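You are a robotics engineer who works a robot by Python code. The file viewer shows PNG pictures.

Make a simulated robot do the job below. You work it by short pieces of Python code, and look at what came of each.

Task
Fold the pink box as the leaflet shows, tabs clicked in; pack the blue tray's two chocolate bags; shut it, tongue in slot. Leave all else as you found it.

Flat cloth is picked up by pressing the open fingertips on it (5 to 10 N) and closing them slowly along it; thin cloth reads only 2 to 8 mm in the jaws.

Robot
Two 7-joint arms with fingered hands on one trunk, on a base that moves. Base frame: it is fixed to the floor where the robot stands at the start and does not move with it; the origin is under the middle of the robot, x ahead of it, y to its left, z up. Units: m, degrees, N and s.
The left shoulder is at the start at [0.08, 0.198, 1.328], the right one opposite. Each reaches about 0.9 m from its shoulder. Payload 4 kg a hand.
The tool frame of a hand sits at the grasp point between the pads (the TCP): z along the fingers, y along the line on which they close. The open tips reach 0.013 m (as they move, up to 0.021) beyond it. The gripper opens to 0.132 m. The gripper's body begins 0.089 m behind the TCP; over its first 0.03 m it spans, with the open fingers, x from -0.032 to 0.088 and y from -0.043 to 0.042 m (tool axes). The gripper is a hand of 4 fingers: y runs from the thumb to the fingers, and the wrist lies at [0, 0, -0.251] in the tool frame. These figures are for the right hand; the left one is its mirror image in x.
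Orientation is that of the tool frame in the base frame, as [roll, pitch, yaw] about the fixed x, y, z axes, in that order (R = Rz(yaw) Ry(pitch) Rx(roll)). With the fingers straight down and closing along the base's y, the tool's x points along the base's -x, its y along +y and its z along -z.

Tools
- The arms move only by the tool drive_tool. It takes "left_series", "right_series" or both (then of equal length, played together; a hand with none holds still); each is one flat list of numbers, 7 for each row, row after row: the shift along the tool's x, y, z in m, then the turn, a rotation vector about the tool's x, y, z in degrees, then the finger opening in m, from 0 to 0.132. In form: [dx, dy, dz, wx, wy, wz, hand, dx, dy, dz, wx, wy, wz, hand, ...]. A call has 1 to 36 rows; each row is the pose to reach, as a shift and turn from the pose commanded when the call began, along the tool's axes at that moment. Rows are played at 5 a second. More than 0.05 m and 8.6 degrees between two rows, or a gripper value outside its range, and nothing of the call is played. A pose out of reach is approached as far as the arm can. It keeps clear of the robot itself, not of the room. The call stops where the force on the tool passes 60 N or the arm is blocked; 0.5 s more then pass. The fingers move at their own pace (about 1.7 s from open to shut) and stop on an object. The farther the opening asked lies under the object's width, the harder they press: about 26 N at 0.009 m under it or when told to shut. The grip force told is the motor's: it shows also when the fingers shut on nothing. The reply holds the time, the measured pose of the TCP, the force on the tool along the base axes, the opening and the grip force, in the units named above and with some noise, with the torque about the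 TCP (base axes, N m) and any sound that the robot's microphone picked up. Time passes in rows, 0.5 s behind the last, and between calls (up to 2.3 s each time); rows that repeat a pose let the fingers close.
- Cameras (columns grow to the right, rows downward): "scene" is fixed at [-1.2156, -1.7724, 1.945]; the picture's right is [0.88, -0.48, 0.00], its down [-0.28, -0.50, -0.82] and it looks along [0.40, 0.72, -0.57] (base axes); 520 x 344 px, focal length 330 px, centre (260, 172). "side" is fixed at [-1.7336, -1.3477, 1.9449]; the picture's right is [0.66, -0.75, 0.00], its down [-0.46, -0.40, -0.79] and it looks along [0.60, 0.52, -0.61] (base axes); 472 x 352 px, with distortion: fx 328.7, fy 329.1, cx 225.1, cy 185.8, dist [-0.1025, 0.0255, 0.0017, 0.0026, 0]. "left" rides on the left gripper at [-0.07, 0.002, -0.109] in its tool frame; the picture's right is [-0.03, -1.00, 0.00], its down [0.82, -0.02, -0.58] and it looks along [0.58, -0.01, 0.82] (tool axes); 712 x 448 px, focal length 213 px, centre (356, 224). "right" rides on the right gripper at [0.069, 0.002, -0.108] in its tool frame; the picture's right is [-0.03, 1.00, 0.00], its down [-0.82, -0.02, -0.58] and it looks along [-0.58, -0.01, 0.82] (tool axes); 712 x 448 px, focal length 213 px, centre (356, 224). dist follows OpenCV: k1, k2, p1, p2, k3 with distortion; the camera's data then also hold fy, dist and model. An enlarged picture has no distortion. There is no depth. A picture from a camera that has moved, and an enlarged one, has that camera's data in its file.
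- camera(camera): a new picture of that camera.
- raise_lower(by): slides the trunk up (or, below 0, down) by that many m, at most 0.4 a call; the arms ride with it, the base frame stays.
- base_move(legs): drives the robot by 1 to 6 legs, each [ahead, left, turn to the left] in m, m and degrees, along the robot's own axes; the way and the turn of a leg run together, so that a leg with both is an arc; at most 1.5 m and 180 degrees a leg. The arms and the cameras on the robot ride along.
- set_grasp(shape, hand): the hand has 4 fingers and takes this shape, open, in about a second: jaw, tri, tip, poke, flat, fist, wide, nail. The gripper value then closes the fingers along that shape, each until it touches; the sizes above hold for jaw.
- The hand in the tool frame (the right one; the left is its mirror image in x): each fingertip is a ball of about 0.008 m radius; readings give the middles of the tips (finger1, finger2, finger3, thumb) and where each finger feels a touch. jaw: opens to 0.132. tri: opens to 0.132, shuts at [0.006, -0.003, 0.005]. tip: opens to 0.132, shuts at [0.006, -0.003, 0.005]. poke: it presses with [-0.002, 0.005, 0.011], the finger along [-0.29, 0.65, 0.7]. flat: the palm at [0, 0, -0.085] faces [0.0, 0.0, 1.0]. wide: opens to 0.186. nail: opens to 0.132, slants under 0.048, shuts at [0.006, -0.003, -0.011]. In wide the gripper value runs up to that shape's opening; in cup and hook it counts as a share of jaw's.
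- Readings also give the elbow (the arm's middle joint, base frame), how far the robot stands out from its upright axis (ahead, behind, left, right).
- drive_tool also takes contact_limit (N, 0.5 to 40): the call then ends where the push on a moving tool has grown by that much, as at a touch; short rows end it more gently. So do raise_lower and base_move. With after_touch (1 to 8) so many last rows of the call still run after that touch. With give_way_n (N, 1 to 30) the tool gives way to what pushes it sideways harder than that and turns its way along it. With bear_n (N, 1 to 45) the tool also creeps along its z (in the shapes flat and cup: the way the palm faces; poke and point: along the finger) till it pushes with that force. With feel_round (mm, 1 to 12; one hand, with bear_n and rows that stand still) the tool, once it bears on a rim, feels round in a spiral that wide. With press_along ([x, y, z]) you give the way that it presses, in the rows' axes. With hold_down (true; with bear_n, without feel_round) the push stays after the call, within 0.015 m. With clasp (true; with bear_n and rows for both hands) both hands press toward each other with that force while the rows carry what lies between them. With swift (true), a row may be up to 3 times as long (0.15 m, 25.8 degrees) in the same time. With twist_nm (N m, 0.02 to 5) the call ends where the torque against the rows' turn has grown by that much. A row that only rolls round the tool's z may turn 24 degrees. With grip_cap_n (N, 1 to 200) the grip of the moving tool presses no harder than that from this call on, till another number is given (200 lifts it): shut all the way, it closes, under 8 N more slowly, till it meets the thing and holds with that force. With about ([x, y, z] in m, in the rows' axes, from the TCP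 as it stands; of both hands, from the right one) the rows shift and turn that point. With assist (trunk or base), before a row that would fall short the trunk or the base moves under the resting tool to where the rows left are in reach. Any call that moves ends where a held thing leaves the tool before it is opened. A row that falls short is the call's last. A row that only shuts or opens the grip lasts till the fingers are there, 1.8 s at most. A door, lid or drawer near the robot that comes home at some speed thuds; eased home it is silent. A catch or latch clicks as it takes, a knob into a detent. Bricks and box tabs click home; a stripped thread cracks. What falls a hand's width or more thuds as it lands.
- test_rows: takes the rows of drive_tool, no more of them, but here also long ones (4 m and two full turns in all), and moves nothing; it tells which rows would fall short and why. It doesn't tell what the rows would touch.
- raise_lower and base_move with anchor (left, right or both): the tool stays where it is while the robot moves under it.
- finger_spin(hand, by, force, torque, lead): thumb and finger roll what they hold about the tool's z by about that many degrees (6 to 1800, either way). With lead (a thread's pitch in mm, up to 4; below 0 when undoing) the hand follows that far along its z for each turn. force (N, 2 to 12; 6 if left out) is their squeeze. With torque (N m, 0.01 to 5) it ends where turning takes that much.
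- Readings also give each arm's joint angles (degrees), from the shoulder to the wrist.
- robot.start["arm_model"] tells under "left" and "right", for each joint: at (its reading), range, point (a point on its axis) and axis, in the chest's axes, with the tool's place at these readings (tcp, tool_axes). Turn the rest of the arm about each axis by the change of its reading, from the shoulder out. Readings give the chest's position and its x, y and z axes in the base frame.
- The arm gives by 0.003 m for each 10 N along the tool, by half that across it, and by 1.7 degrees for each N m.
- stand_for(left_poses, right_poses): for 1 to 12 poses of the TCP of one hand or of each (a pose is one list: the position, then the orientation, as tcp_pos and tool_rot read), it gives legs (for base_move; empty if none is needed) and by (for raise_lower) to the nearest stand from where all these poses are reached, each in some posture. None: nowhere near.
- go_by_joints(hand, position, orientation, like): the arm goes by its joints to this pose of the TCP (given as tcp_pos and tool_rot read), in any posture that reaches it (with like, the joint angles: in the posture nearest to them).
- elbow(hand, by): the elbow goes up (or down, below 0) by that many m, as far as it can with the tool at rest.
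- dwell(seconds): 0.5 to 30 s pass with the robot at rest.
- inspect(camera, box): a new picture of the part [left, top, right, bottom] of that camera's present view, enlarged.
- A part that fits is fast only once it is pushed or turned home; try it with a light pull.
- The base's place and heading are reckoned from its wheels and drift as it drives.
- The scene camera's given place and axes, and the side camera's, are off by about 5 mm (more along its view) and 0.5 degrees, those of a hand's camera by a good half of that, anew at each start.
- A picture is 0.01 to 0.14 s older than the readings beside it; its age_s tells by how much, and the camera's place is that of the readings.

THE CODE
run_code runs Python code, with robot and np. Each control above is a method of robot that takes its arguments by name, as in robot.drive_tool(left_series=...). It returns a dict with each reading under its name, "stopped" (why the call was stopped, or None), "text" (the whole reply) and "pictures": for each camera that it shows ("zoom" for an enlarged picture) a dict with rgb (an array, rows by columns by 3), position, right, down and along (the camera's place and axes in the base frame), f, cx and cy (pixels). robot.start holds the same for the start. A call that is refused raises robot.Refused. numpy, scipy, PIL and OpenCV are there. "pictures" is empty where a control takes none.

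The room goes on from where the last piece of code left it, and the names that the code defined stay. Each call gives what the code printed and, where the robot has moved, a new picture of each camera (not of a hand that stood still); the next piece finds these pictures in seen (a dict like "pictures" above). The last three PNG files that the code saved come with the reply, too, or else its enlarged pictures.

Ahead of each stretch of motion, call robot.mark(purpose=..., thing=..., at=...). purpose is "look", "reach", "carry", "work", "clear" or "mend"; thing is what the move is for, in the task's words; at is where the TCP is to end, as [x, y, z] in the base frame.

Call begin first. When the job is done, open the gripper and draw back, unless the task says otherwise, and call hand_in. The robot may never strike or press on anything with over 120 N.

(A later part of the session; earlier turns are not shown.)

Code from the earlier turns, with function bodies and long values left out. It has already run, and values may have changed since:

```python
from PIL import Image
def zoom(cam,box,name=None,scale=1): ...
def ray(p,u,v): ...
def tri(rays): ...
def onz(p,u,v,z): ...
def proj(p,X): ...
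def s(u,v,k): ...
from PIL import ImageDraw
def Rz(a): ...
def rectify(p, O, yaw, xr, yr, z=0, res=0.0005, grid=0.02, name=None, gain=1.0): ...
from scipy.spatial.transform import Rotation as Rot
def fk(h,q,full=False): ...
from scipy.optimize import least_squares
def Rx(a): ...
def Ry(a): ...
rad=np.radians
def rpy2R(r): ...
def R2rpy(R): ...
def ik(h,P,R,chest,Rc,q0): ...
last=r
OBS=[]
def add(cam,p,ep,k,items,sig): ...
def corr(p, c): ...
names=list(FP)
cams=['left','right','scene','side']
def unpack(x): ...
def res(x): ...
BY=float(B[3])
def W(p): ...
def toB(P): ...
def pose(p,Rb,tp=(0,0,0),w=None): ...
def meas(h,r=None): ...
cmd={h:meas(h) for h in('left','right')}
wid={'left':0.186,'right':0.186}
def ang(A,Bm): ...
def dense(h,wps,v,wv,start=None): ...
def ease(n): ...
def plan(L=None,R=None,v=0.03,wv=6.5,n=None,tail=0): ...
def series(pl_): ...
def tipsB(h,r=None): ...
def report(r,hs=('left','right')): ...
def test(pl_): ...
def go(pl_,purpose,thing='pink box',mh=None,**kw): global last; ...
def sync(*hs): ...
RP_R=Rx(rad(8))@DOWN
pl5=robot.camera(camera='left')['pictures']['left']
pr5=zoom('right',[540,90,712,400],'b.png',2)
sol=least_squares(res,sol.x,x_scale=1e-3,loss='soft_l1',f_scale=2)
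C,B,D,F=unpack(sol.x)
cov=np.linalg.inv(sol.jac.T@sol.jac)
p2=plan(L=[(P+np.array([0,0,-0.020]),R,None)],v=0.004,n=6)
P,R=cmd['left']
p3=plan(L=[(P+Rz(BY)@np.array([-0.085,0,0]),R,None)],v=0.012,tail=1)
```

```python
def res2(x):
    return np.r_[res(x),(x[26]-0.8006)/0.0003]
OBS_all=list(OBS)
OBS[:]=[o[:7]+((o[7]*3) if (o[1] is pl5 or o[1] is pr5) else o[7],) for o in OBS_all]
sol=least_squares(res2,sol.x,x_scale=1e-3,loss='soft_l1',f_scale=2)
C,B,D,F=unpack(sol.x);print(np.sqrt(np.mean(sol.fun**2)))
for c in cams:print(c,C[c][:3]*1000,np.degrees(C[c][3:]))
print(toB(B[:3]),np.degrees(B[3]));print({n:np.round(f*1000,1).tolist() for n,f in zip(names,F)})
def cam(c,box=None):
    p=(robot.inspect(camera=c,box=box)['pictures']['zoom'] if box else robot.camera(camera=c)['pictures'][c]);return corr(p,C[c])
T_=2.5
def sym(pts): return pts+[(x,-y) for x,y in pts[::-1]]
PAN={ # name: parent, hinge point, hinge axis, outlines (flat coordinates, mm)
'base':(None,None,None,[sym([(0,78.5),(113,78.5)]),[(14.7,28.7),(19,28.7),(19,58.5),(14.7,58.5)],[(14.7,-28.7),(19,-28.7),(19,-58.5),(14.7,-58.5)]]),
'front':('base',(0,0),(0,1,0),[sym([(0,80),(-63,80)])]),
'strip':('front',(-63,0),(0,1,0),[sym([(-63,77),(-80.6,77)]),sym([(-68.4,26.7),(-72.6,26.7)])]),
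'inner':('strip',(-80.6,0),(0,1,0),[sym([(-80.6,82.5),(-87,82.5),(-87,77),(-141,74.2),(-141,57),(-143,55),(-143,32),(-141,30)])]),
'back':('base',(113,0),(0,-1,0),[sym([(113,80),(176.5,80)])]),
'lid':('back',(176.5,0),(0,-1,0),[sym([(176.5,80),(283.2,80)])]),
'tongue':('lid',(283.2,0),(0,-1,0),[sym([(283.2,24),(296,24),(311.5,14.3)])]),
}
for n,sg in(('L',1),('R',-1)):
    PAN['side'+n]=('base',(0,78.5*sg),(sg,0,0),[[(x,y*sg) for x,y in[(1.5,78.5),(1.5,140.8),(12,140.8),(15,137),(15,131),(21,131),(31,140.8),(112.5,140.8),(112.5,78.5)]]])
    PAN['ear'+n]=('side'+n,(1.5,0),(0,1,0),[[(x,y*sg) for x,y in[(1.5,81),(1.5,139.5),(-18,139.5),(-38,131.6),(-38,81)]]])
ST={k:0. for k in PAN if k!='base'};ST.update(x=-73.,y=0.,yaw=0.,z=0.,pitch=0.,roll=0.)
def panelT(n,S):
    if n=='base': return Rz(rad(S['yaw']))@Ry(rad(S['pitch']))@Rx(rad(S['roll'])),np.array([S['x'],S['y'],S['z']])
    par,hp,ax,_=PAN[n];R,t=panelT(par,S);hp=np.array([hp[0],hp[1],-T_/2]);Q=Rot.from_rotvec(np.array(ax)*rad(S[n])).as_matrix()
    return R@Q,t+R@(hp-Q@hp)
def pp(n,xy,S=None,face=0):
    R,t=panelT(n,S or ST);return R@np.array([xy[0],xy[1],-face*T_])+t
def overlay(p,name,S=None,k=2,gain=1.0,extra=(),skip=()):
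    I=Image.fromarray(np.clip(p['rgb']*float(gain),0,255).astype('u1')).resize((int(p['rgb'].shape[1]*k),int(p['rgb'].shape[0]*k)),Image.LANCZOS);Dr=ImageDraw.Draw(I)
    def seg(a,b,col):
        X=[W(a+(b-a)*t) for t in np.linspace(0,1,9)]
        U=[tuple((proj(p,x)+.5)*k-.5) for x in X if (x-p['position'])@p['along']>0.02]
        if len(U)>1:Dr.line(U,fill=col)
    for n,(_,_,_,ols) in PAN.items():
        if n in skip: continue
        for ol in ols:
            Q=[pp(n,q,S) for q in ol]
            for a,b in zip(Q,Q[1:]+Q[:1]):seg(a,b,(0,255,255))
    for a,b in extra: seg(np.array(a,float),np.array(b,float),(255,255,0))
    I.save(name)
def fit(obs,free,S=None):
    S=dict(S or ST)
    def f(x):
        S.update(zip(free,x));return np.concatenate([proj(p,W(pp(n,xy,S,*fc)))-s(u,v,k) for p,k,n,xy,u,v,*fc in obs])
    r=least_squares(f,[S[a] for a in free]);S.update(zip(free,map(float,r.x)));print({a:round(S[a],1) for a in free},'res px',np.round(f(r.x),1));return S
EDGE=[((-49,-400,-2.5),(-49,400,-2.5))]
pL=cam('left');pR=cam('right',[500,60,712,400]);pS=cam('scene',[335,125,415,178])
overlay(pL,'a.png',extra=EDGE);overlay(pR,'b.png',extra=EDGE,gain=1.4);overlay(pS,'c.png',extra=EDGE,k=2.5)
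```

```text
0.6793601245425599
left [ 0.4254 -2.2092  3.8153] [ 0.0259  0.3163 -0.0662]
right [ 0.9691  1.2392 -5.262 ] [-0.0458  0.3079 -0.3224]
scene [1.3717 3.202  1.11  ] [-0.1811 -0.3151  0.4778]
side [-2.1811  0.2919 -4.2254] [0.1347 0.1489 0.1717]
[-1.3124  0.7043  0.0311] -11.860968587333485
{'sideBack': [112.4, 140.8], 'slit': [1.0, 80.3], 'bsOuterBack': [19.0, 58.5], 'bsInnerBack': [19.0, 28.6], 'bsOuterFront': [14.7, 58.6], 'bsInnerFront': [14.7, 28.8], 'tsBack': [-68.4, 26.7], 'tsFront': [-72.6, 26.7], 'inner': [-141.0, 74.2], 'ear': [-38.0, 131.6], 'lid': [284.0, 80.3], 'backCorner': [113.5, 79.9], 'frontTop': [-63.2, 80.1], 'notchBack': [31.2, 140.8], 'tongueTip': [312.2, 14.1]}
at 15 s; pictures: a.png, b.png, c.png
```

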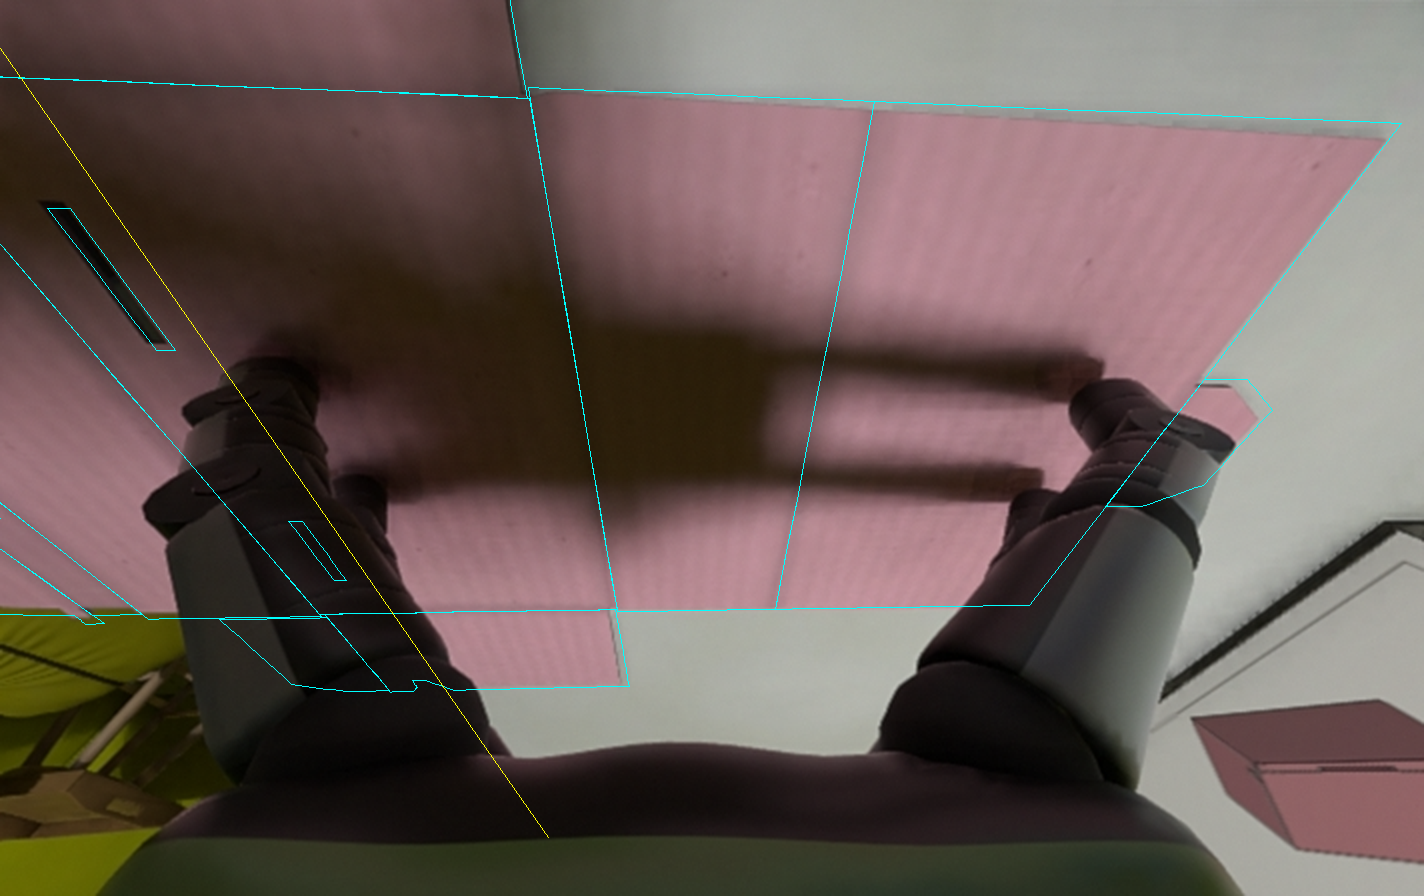

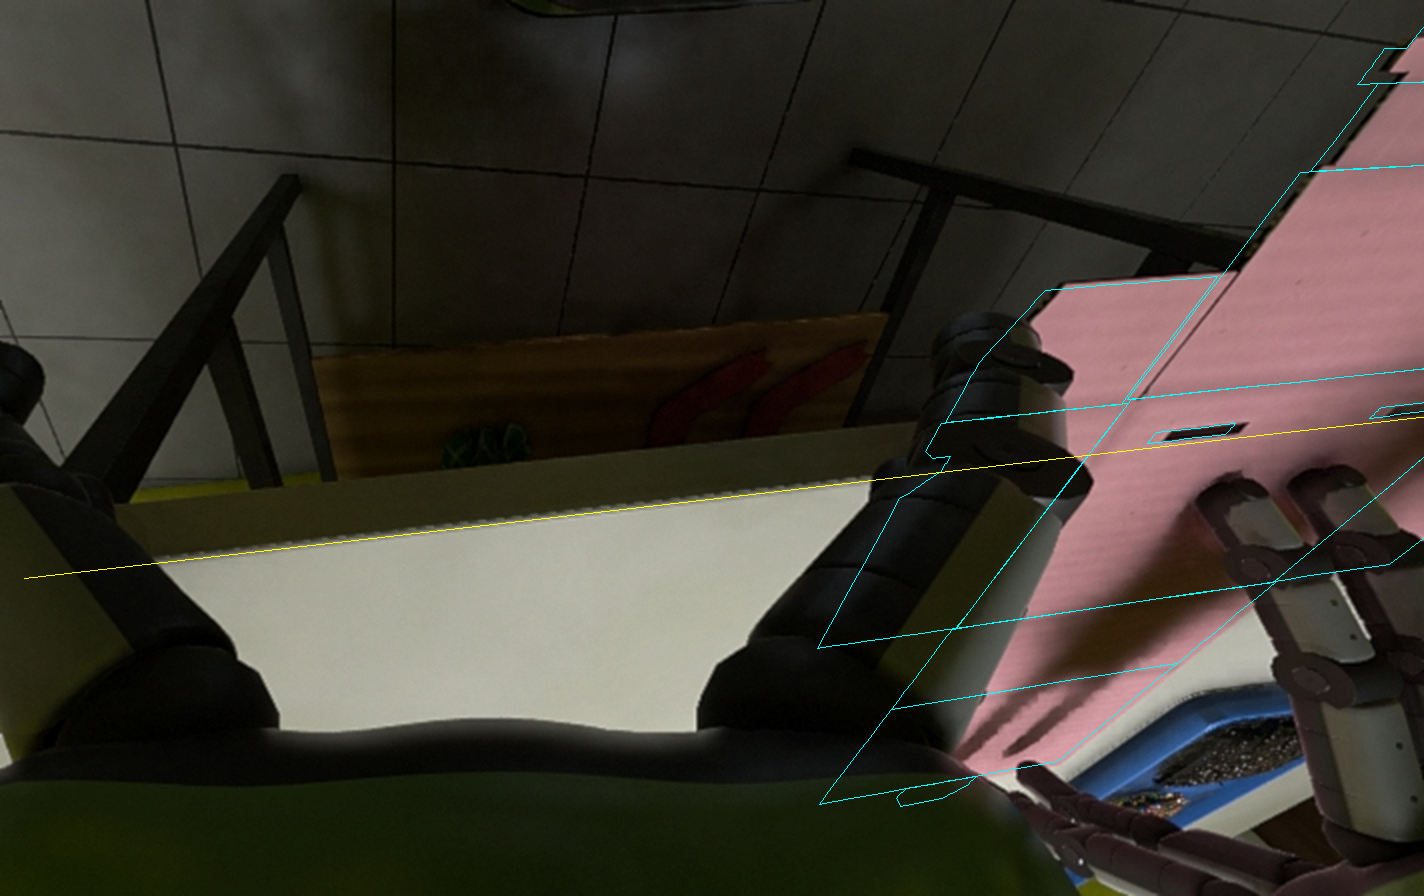

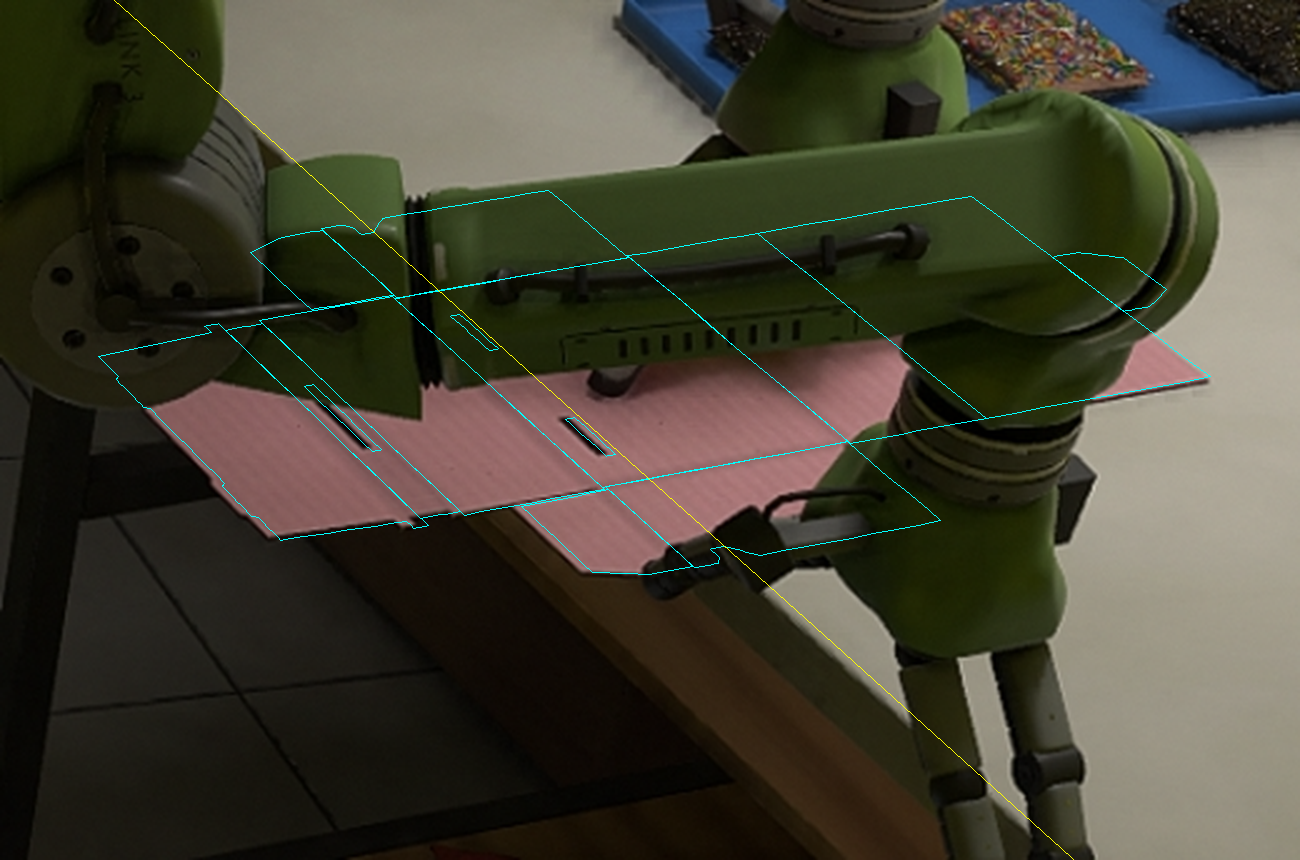

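```python
for t in tipsB('left')[:2]: print((proj(pR,W(t))+.5)*2)
ST=fit([(pL,2,'base',(19,58.5),62,201),(pL,2,'base',(14.7,58.5),39,201),(pL,2,'base',(19,28.7),165,343),(pL,2,'lid',(284,80),1385,140),(pL,2,'sideR',(112.5,-140.8),620,683),(pL,2,'back',(113.5,80),524,94),(pS,2.5,'lid',(284,-80),1209,378),(pS,2.5,'inner',(-141,-74.2),274,537),(pS,2.5,'earR',(-38,-131.6),585,570)],['x','y','yaw'])
def BX(p,S=None):
    R,t=panelT('base',S or ST);return R@np.array(p,float)+t
def sidept(sg,th,rho=46,x=9.5,off=8.5):
    a=rad(th);return BX((x,sg*(78.5+rho*np.cos(a)+off*np.sin(a)),-1.25+rho*np.sin(a)-off*np.cos(a)))
F2R=(-18,102,-12)
pts=[BX((9.5,-166,-8)),BX((9.5,-146,-26)),BX((9.5,-127,-25))]+[sidept(-1,t) for t in range(-5,101,15)]
p4=plan(R=[pose(q,RP_R,F2R)+((0.018,) if i<3 else (0.010,)) for i,q in enumerate(pts)])
print(len(p4['right']));test(p4)
```

```text
[1315.8404  490.6591]
[1224.8475  500.7406]
{'x': -75.0, 'y': 1.2, 'yaw': -0.8} res px [-0.9  1.3 -1.2  0.8  0.6  2.   1.3  0.5  0.5  1.9  1.4 -1.7  0.3  1.3
 -1.6  0.1 -1.4  0.7]
16
every row is in reach
right fingertips at the last pose, as now bent (base frame): [[0.253, -0.529, 0.846], [0.289, -0.536, 0.846], [0.247, -0.734, 0.818], [0.212, -0.725, 0.819]]
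at 15 s; pictures: scene, side
```

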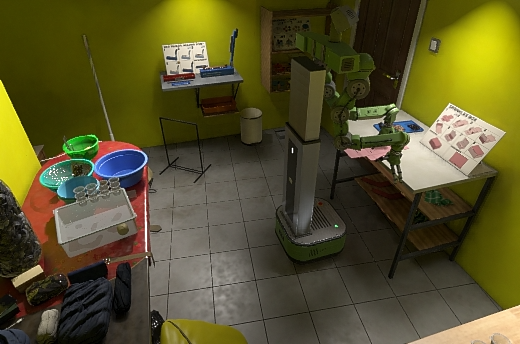

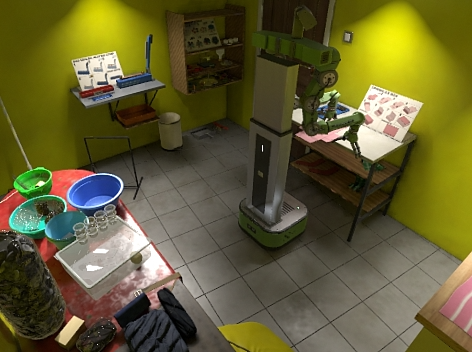

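```python
r=go(p4,'work',contact_limit=10)
ST['sideR']=100
pL=cam('left',[60,150,460,400]);pR=cam('right',[420,60,712,400]);pS=cam('side',[285,115,355,168])
overlay(pL,'a.png',gain=1.3);overlay(pR,'b.png',extra=EDGE,gain=1.4);overlay(pS,'c.png',extra=EDGE,k=2.5)
```

```text
stopped: None clock 22.9
   left_force: [-1.4, 0.9, 7.7]
   left_still pressing with: 7
   left_wrist_torque: [0.15, 0.75, -0.06]
   left_width: 0.186
   left_finger_force: 0.0
   left_touch: [[-0.0182, 0.102, -0.0069], [0.0175, 0.1018, -0.0057], -, -]
   left_joint angles: [-29.2, 15.4, 9.0, 76.2, 137.0, 122.5, -14.2]
   right_force: [-0.4, -0.3, -0.6]
   right_wrist_torque: [0.01, 0.0, -0.04]
   right_width: 0.1858
   right_finger_force: 0.0
   right_touch: [-, [-0.0232, 0.1105, -0.0102], -, -]
   right_joint angles: [8.9, -28.4, 24.0, 112.2, 135.0, 139.2, 31.4]
   right joints allow a turn about the tool's z of: [140.0, -150.0]
left tcpB [73.3  2.2 -2.3] err [-0.5 -0.   0.1] 0.17 tipsB [[-29.0, 20.8, 7.2], [-29.2, -15.8, 6.3], [175.1, -15.6, 15.2], [174.3, 20.1, 15.3]]
right tcpB [ -85.8 -177.5   21.4] err [-1.3 -0.3  1.9] 0.35 tipsB [[-103.0, -79.5, 46.9], [-66.5, -77.7, 48.1], [-69.0, -280.6, 20.3], [-103.5, -279.8, 21.2]]
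at 23 s; pictures: scene, right, side, a.png, b.png, c.png
```

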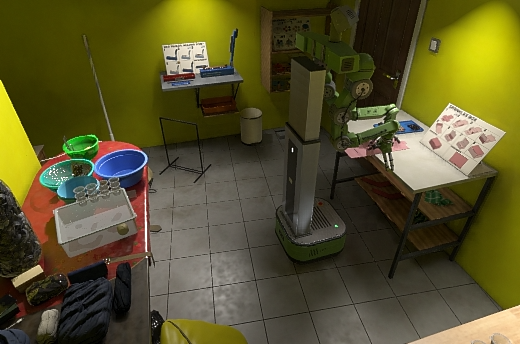

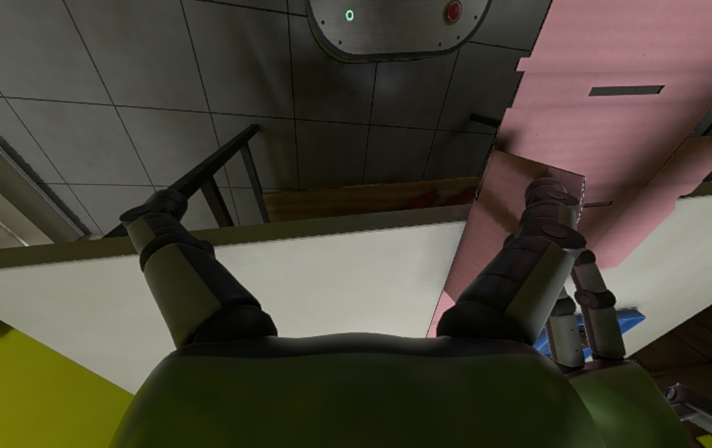

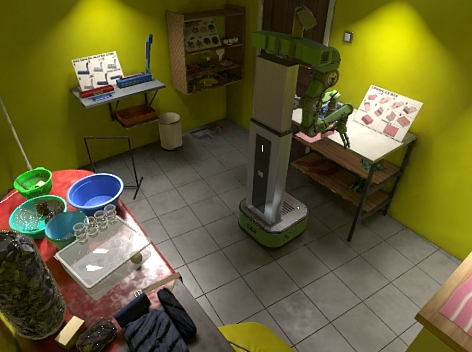

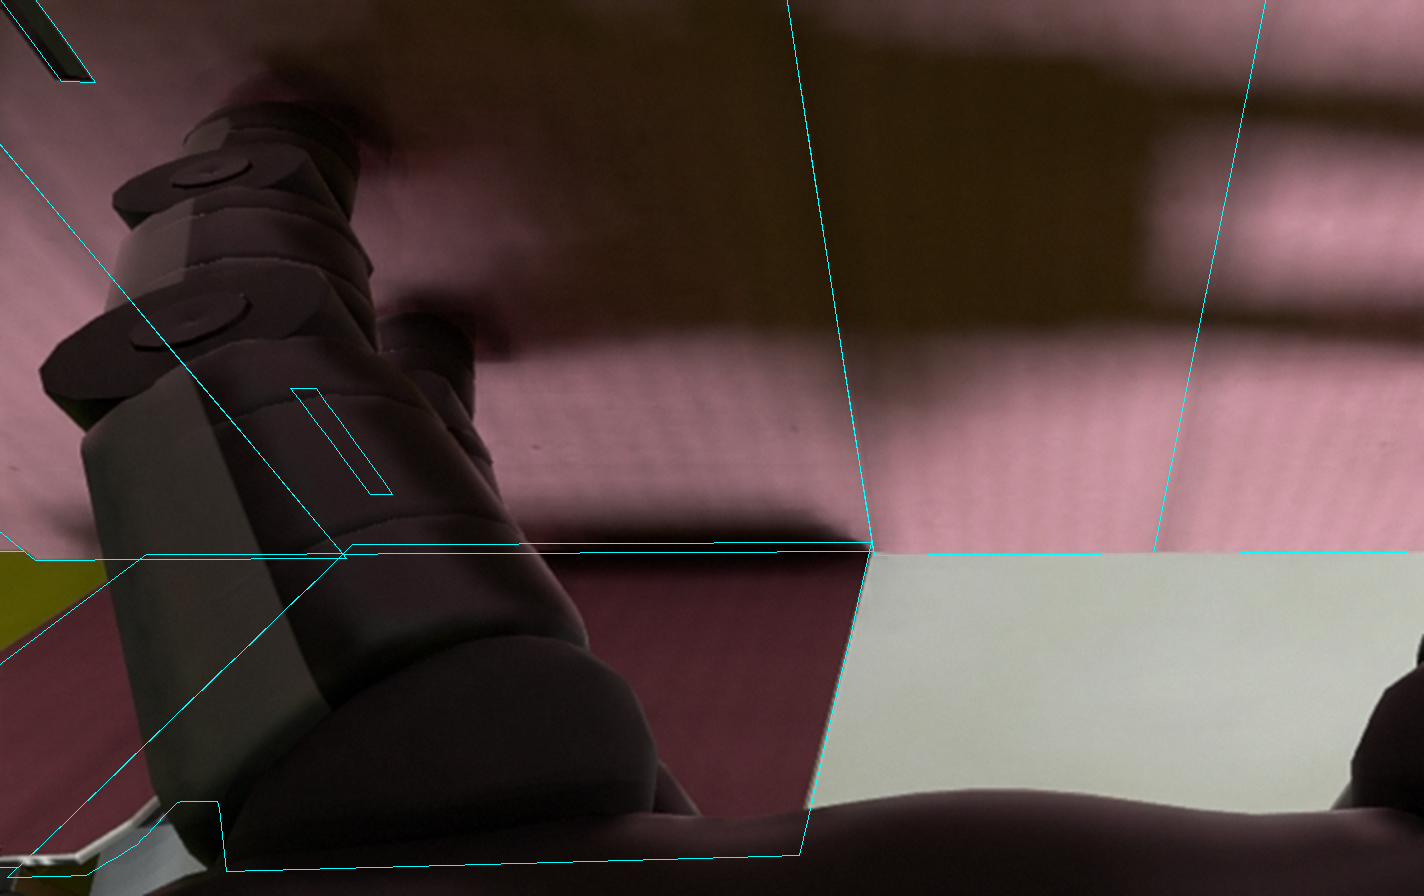

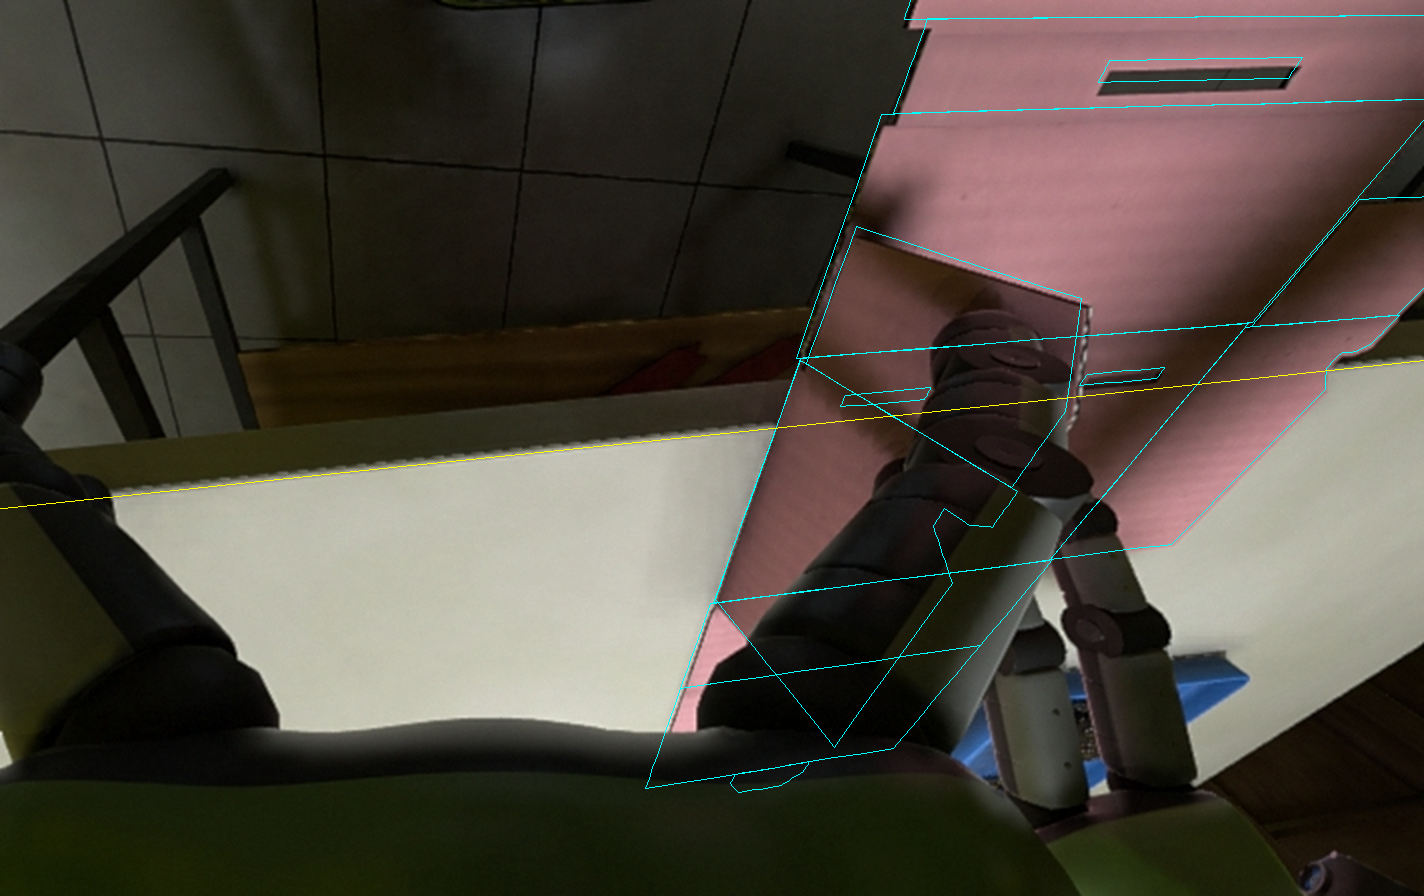

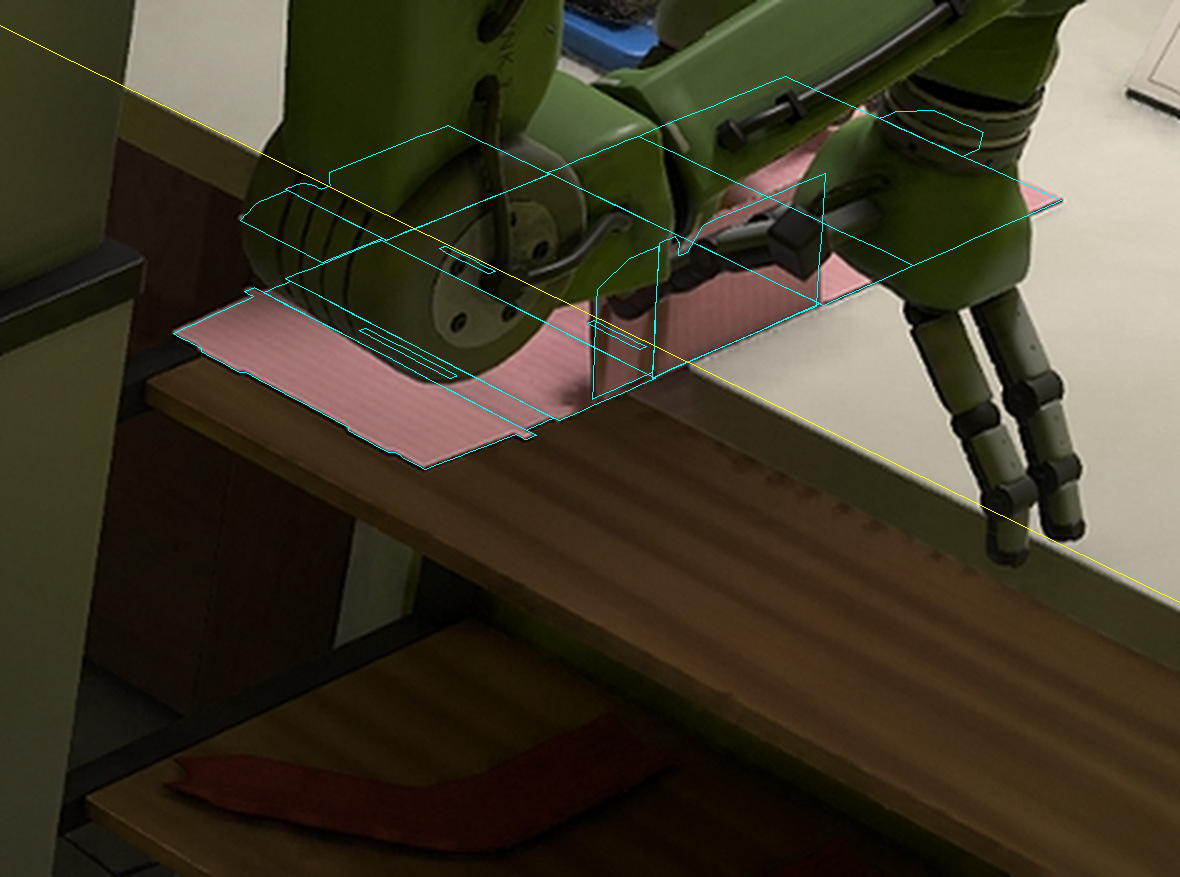

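```python
p5=plan(R=[pose(sidept(-1,62,rho=50),RP_R,F2R)],v=0.012)
r=go(p5,'work')
pL=cam('left',[60,150,460,400]);pR=cam('right',[420,60,712,400])
ST['sideR']=80
overlay(pL,'a.png',gain=1.3);overlay(pR,'b.png',extra=EDGE,gain=1.4)
```

```text
stopped: None clock 24.1
   left_force: [-0.2, 1.3, 9.0]
   left_still pressing with: 7
   left_wrist_torque: [0.17, 0.86, -0.08]
   left_width: 0.1861
   left_finger_force: 0.0
   left_touch: [[-0.018, 0.1042, -0.0065], [0.0177, 0.1022, -0.0069], -, -]
   left_joint angles: [-29.2, 15.4, 8.9, 76.2, 137.1, 122.2, -14.0]
   right_force: [0.6, -1.7, -0.2]
   right_wrist_torque: [0.0, 0.0, -0.01]
   right_width: 0.1858
   right_finger_force: 0.1
   right_joint angles: [16.1, -27.9, 24.3, 110.0, 135.3, 138.6, 24.4]
   right joints allow a turn about the tool's z of: [150.0, -190.0]
left tcpB [74.   2.1 -2.8] err [ 0.1 -0.2 -0.4] 0.0 tipsB [[-29.3, 20.2, 7.8], [-28.4, -15.6, 6.6], [175.7, -15.6, 14.8], [174.9, 20.1, 15.0]]
right tcpB [ -86.7 -206.1   11.6] err [-1.7  1.6 -1.2] 0.29 tipsB [[-104.1, -108.1, 37.3], [-67.6, -106.3, 38.5], [-69.7, -309.1, 10.3], [-104.2, -308.5, 11.2]]
at 24 s; pictures: scene, right, side, a.png, b.png
```

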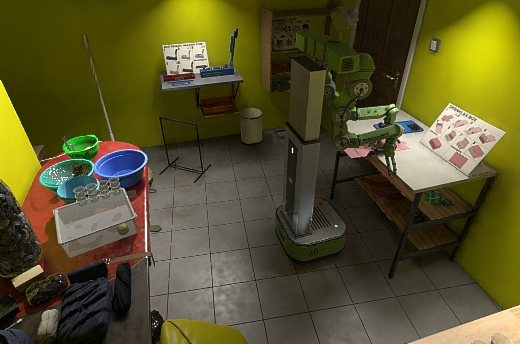

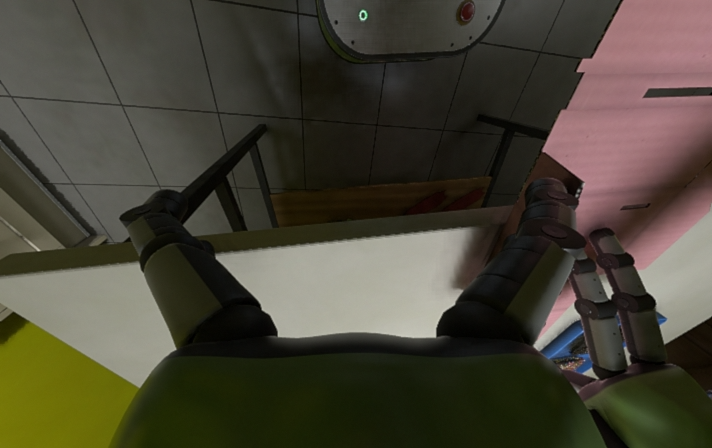

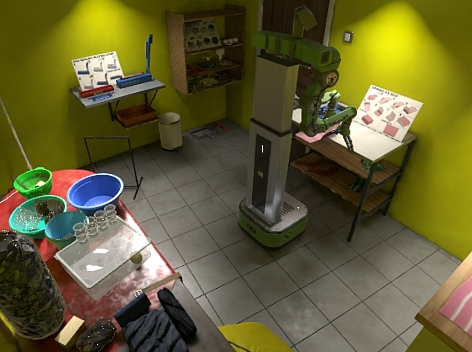

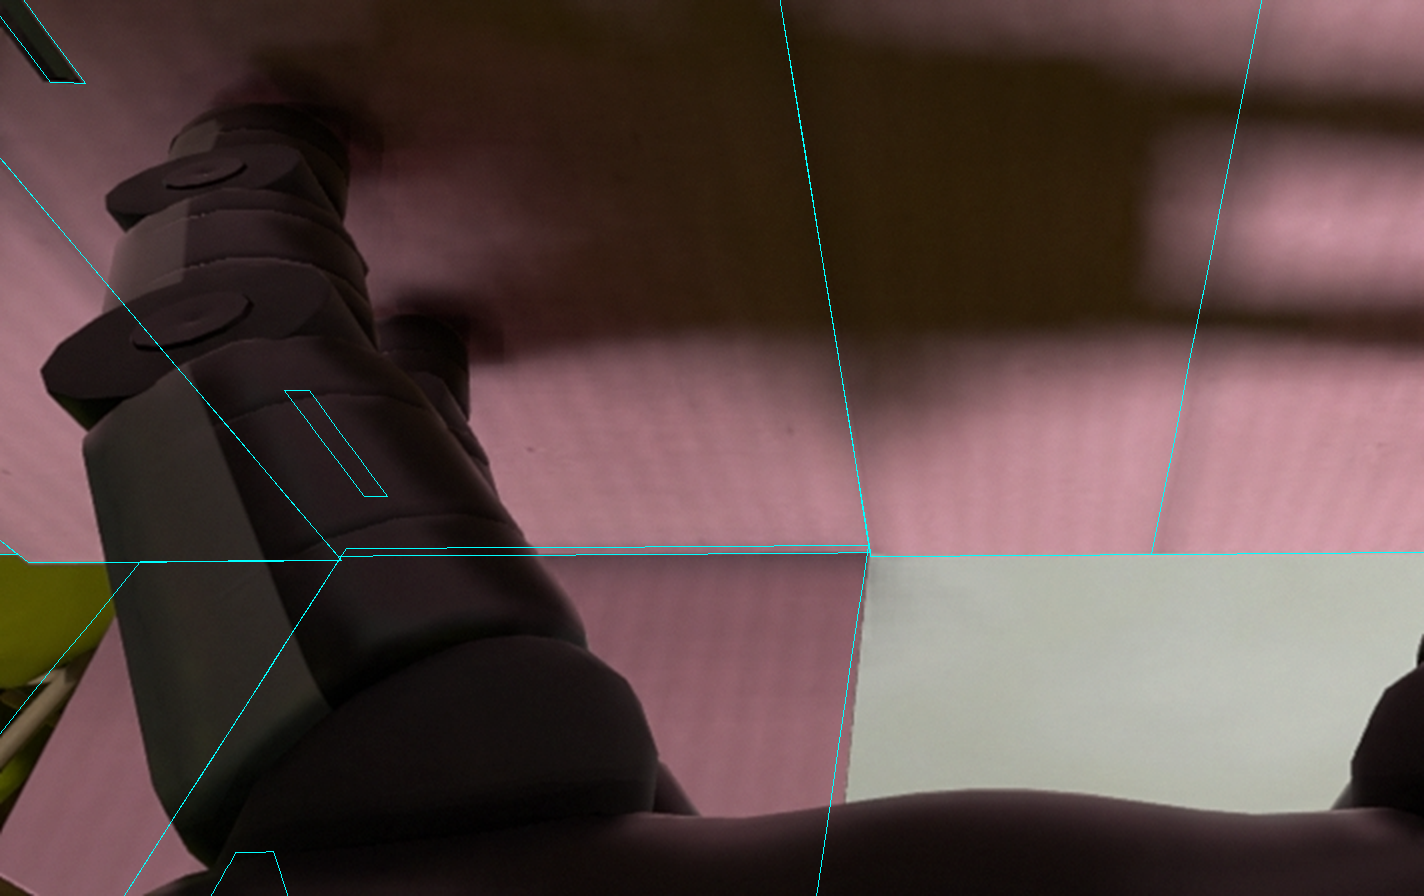

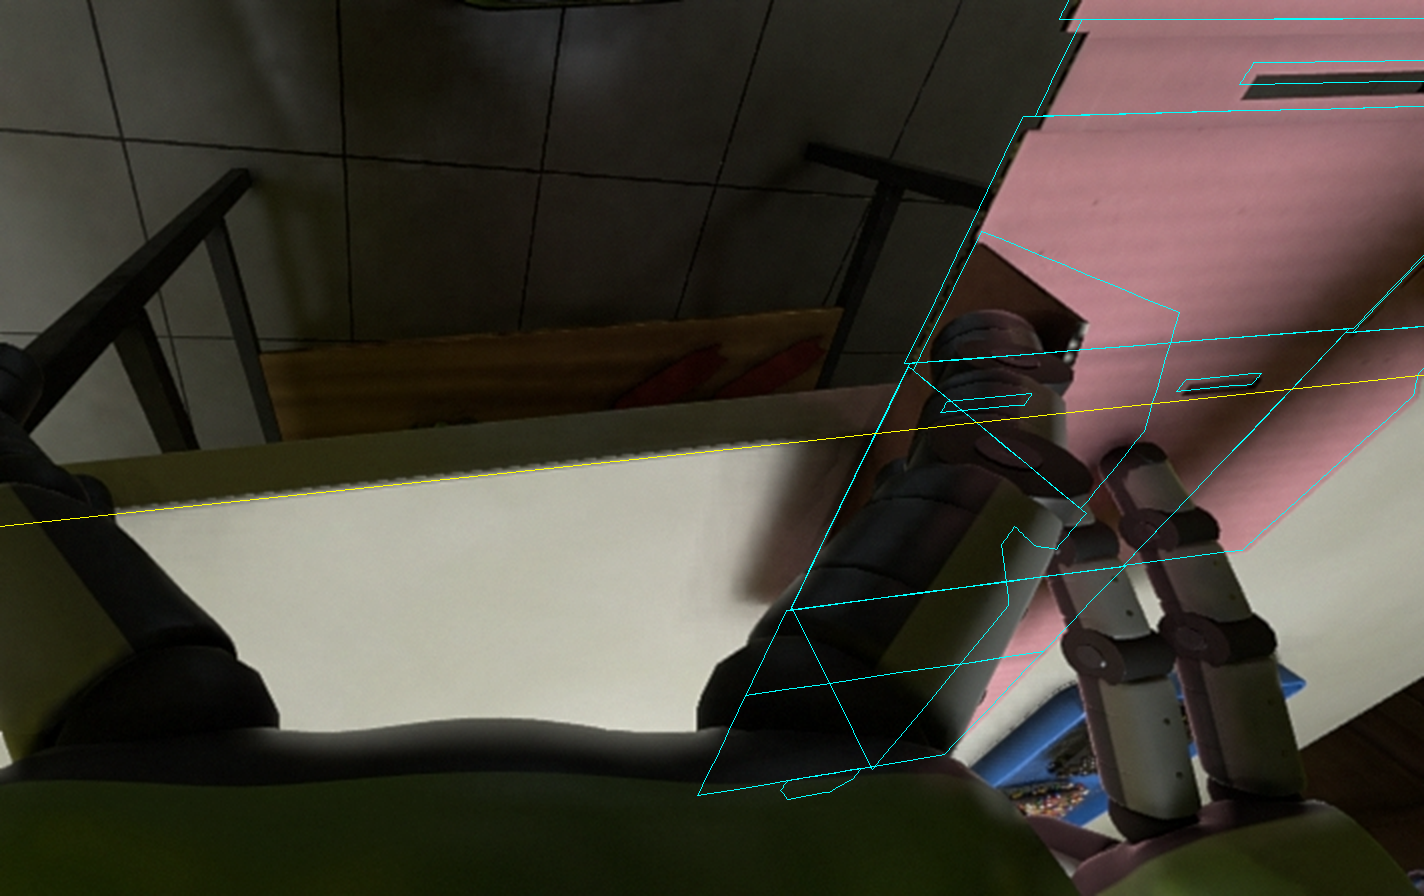

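```python
S1=fit([(pR,2,'earR',(-38,-131.6),1088,322),(pL,2,'earR',(-38,-131.6),0,877)],['sideR'])
S1=fit([(pR,2,'earR',(-38,-131.6),1088,322)],['sideR'])
S1=fit([(pL,2,'earR',(-38,-131.6),0,877)],['sideR'])
ST['sideR']=S1['sideR']
pS=cam('scene',[355,135,400,170]);overlay(pS,'a.png',k=2.5,gain=1.3)
pS2=cam('side',[305,125,345,160]);overlay(pS2,'b.png',k=2.5,gain=1.3)
```

```text
{'sideR': 63.3} res px [-3.5 -7.1 -5.3 -5.8]
{'sideR': 64.6} res px [ 0.6 -6.7]
{'sideR': 62.0} res px [-1.3 -6.6]
at 24 s; pictures: a.png, b.png
```

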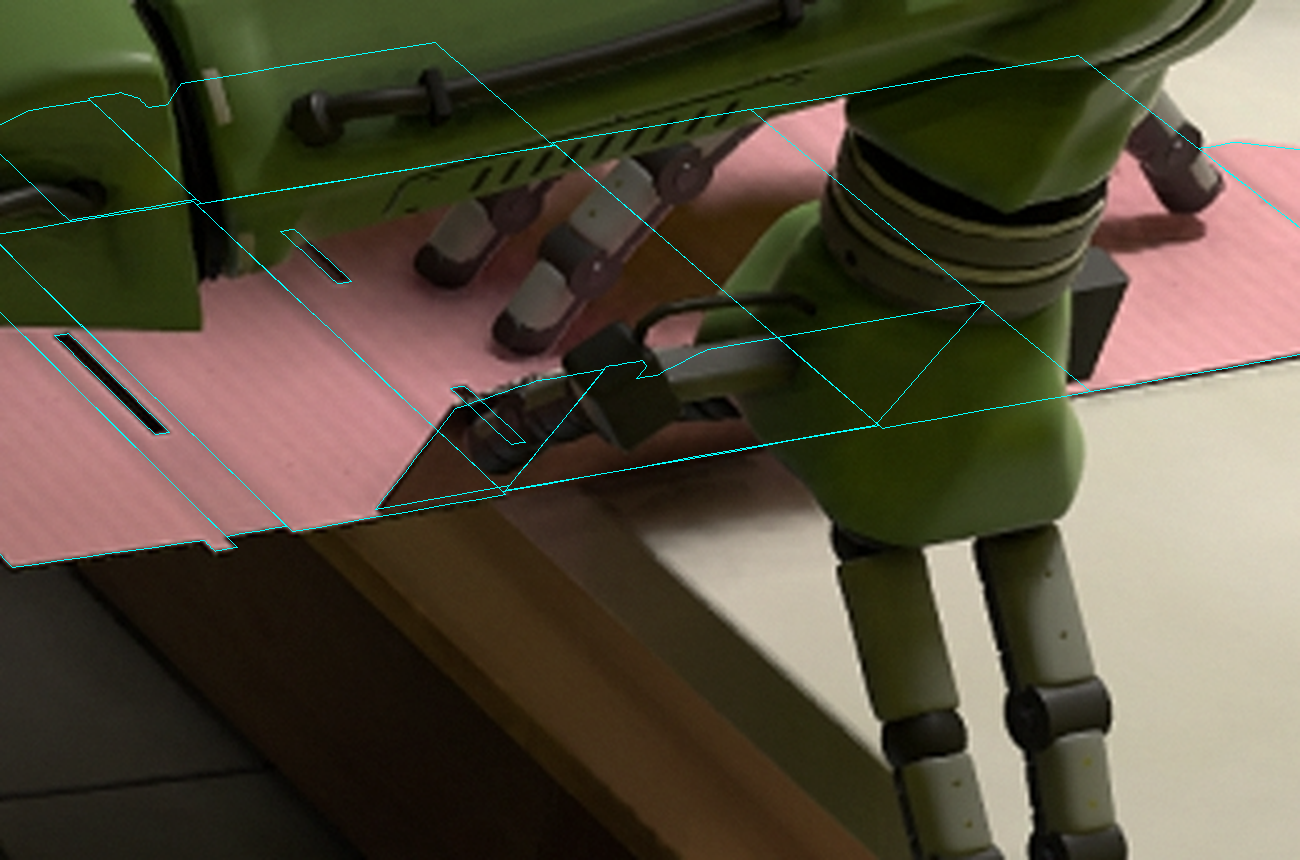

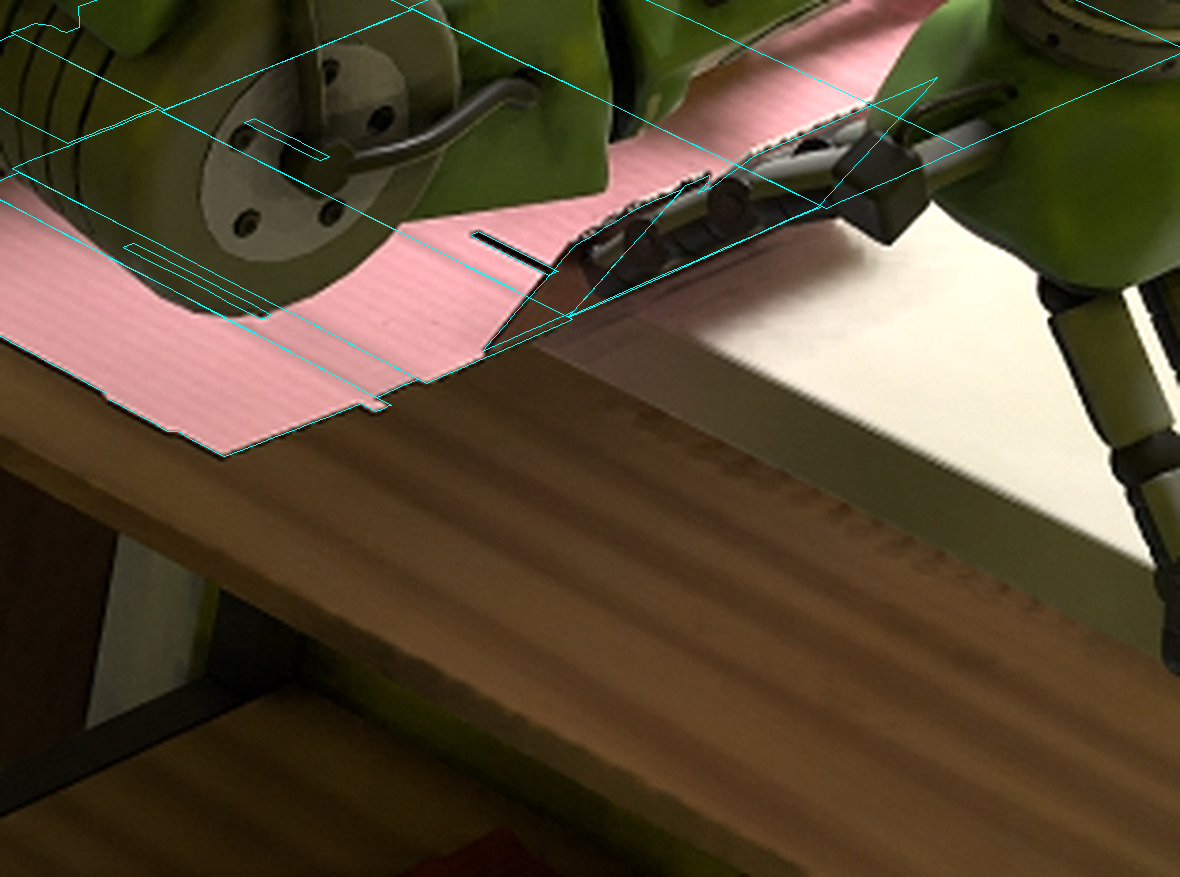

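```python
up=plan(R=[pose(sidept(-1,t),RP_R,F2R) for t in (80,95,110,120,129)],v=0.011,tail=1)
c0=cmd['right'];cmd['right']=up['right'][-1][:2]
dn=plan(R=[pose(sidept(-1,t,rho=50),RP_R,F2R) for t in (110,90,70,56)],v=0.014);cmd['right']=c0
r=go({'right':up['right']+dn['right']},'work')
pL=cam('left',[0,150,460,400]);pR=cam('right',[420,60,712,400])
ST['sideR']=80
overlay(pL,'a.png',gain=1.3);overlay(pR,'b.png',extra=EDGE,gain=1.4)
pS2=cam('side',[305,125,345,160]);overlay(pS2,'c.png',k=2.5,gain=1.3)
```

```text
stopped: None clock 27.2
   left_force: [0.0, 0.2, 7.3]
   left_still pressing with: 7
   left_wrist_torque: [0.17, 0.73, 0.01]
   left_width: 0.1857
   left_finger_force: 0.2
   left_touch: [[-0.0182, 0.1026, -0.007], [0.0182, 0.1023, -0.0076], -, -]
   left_joint angles: [-29.2, 15.4, 9.1, 76.3, 136.9, 122.5, -14.1]
   right_force: [-0.4, -0.1, 0.1]
   right_wrist_torque: [-0.02, 0.01, -0.02]
   right_width: 0.1858
   right_finger_force: 0.1
   right_joint angles: [17.1, -27.4, 23.9, 109.3, 135.9, 137.7, 24.0]
   right joints allow a turn about the tool's z of: [150.0, -200.0]
left tcpB [73.6  2.4 -2.3] err [-0.2  0.2  0.1] 0.17 tipsB [[-29.0, 19.6, 7.1], [-28.7, -15.5, 7.3], [175.4, -15.1, 15.1], [174.5, 20.6, 15.4]]
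right tcpB [ -87.  -211.4    9. ] err [-1.9  0.4 -0.4] 0.29 tipsB [[-104.3, -113.5, 34.9], [-68.7, -111.1, 35.9], [-70.0, -314.4, 7.5], [-104.5, -313.7, 8.5]]
at 27 s; pictures: scene, right, side, a.png, b.png, c.png
```

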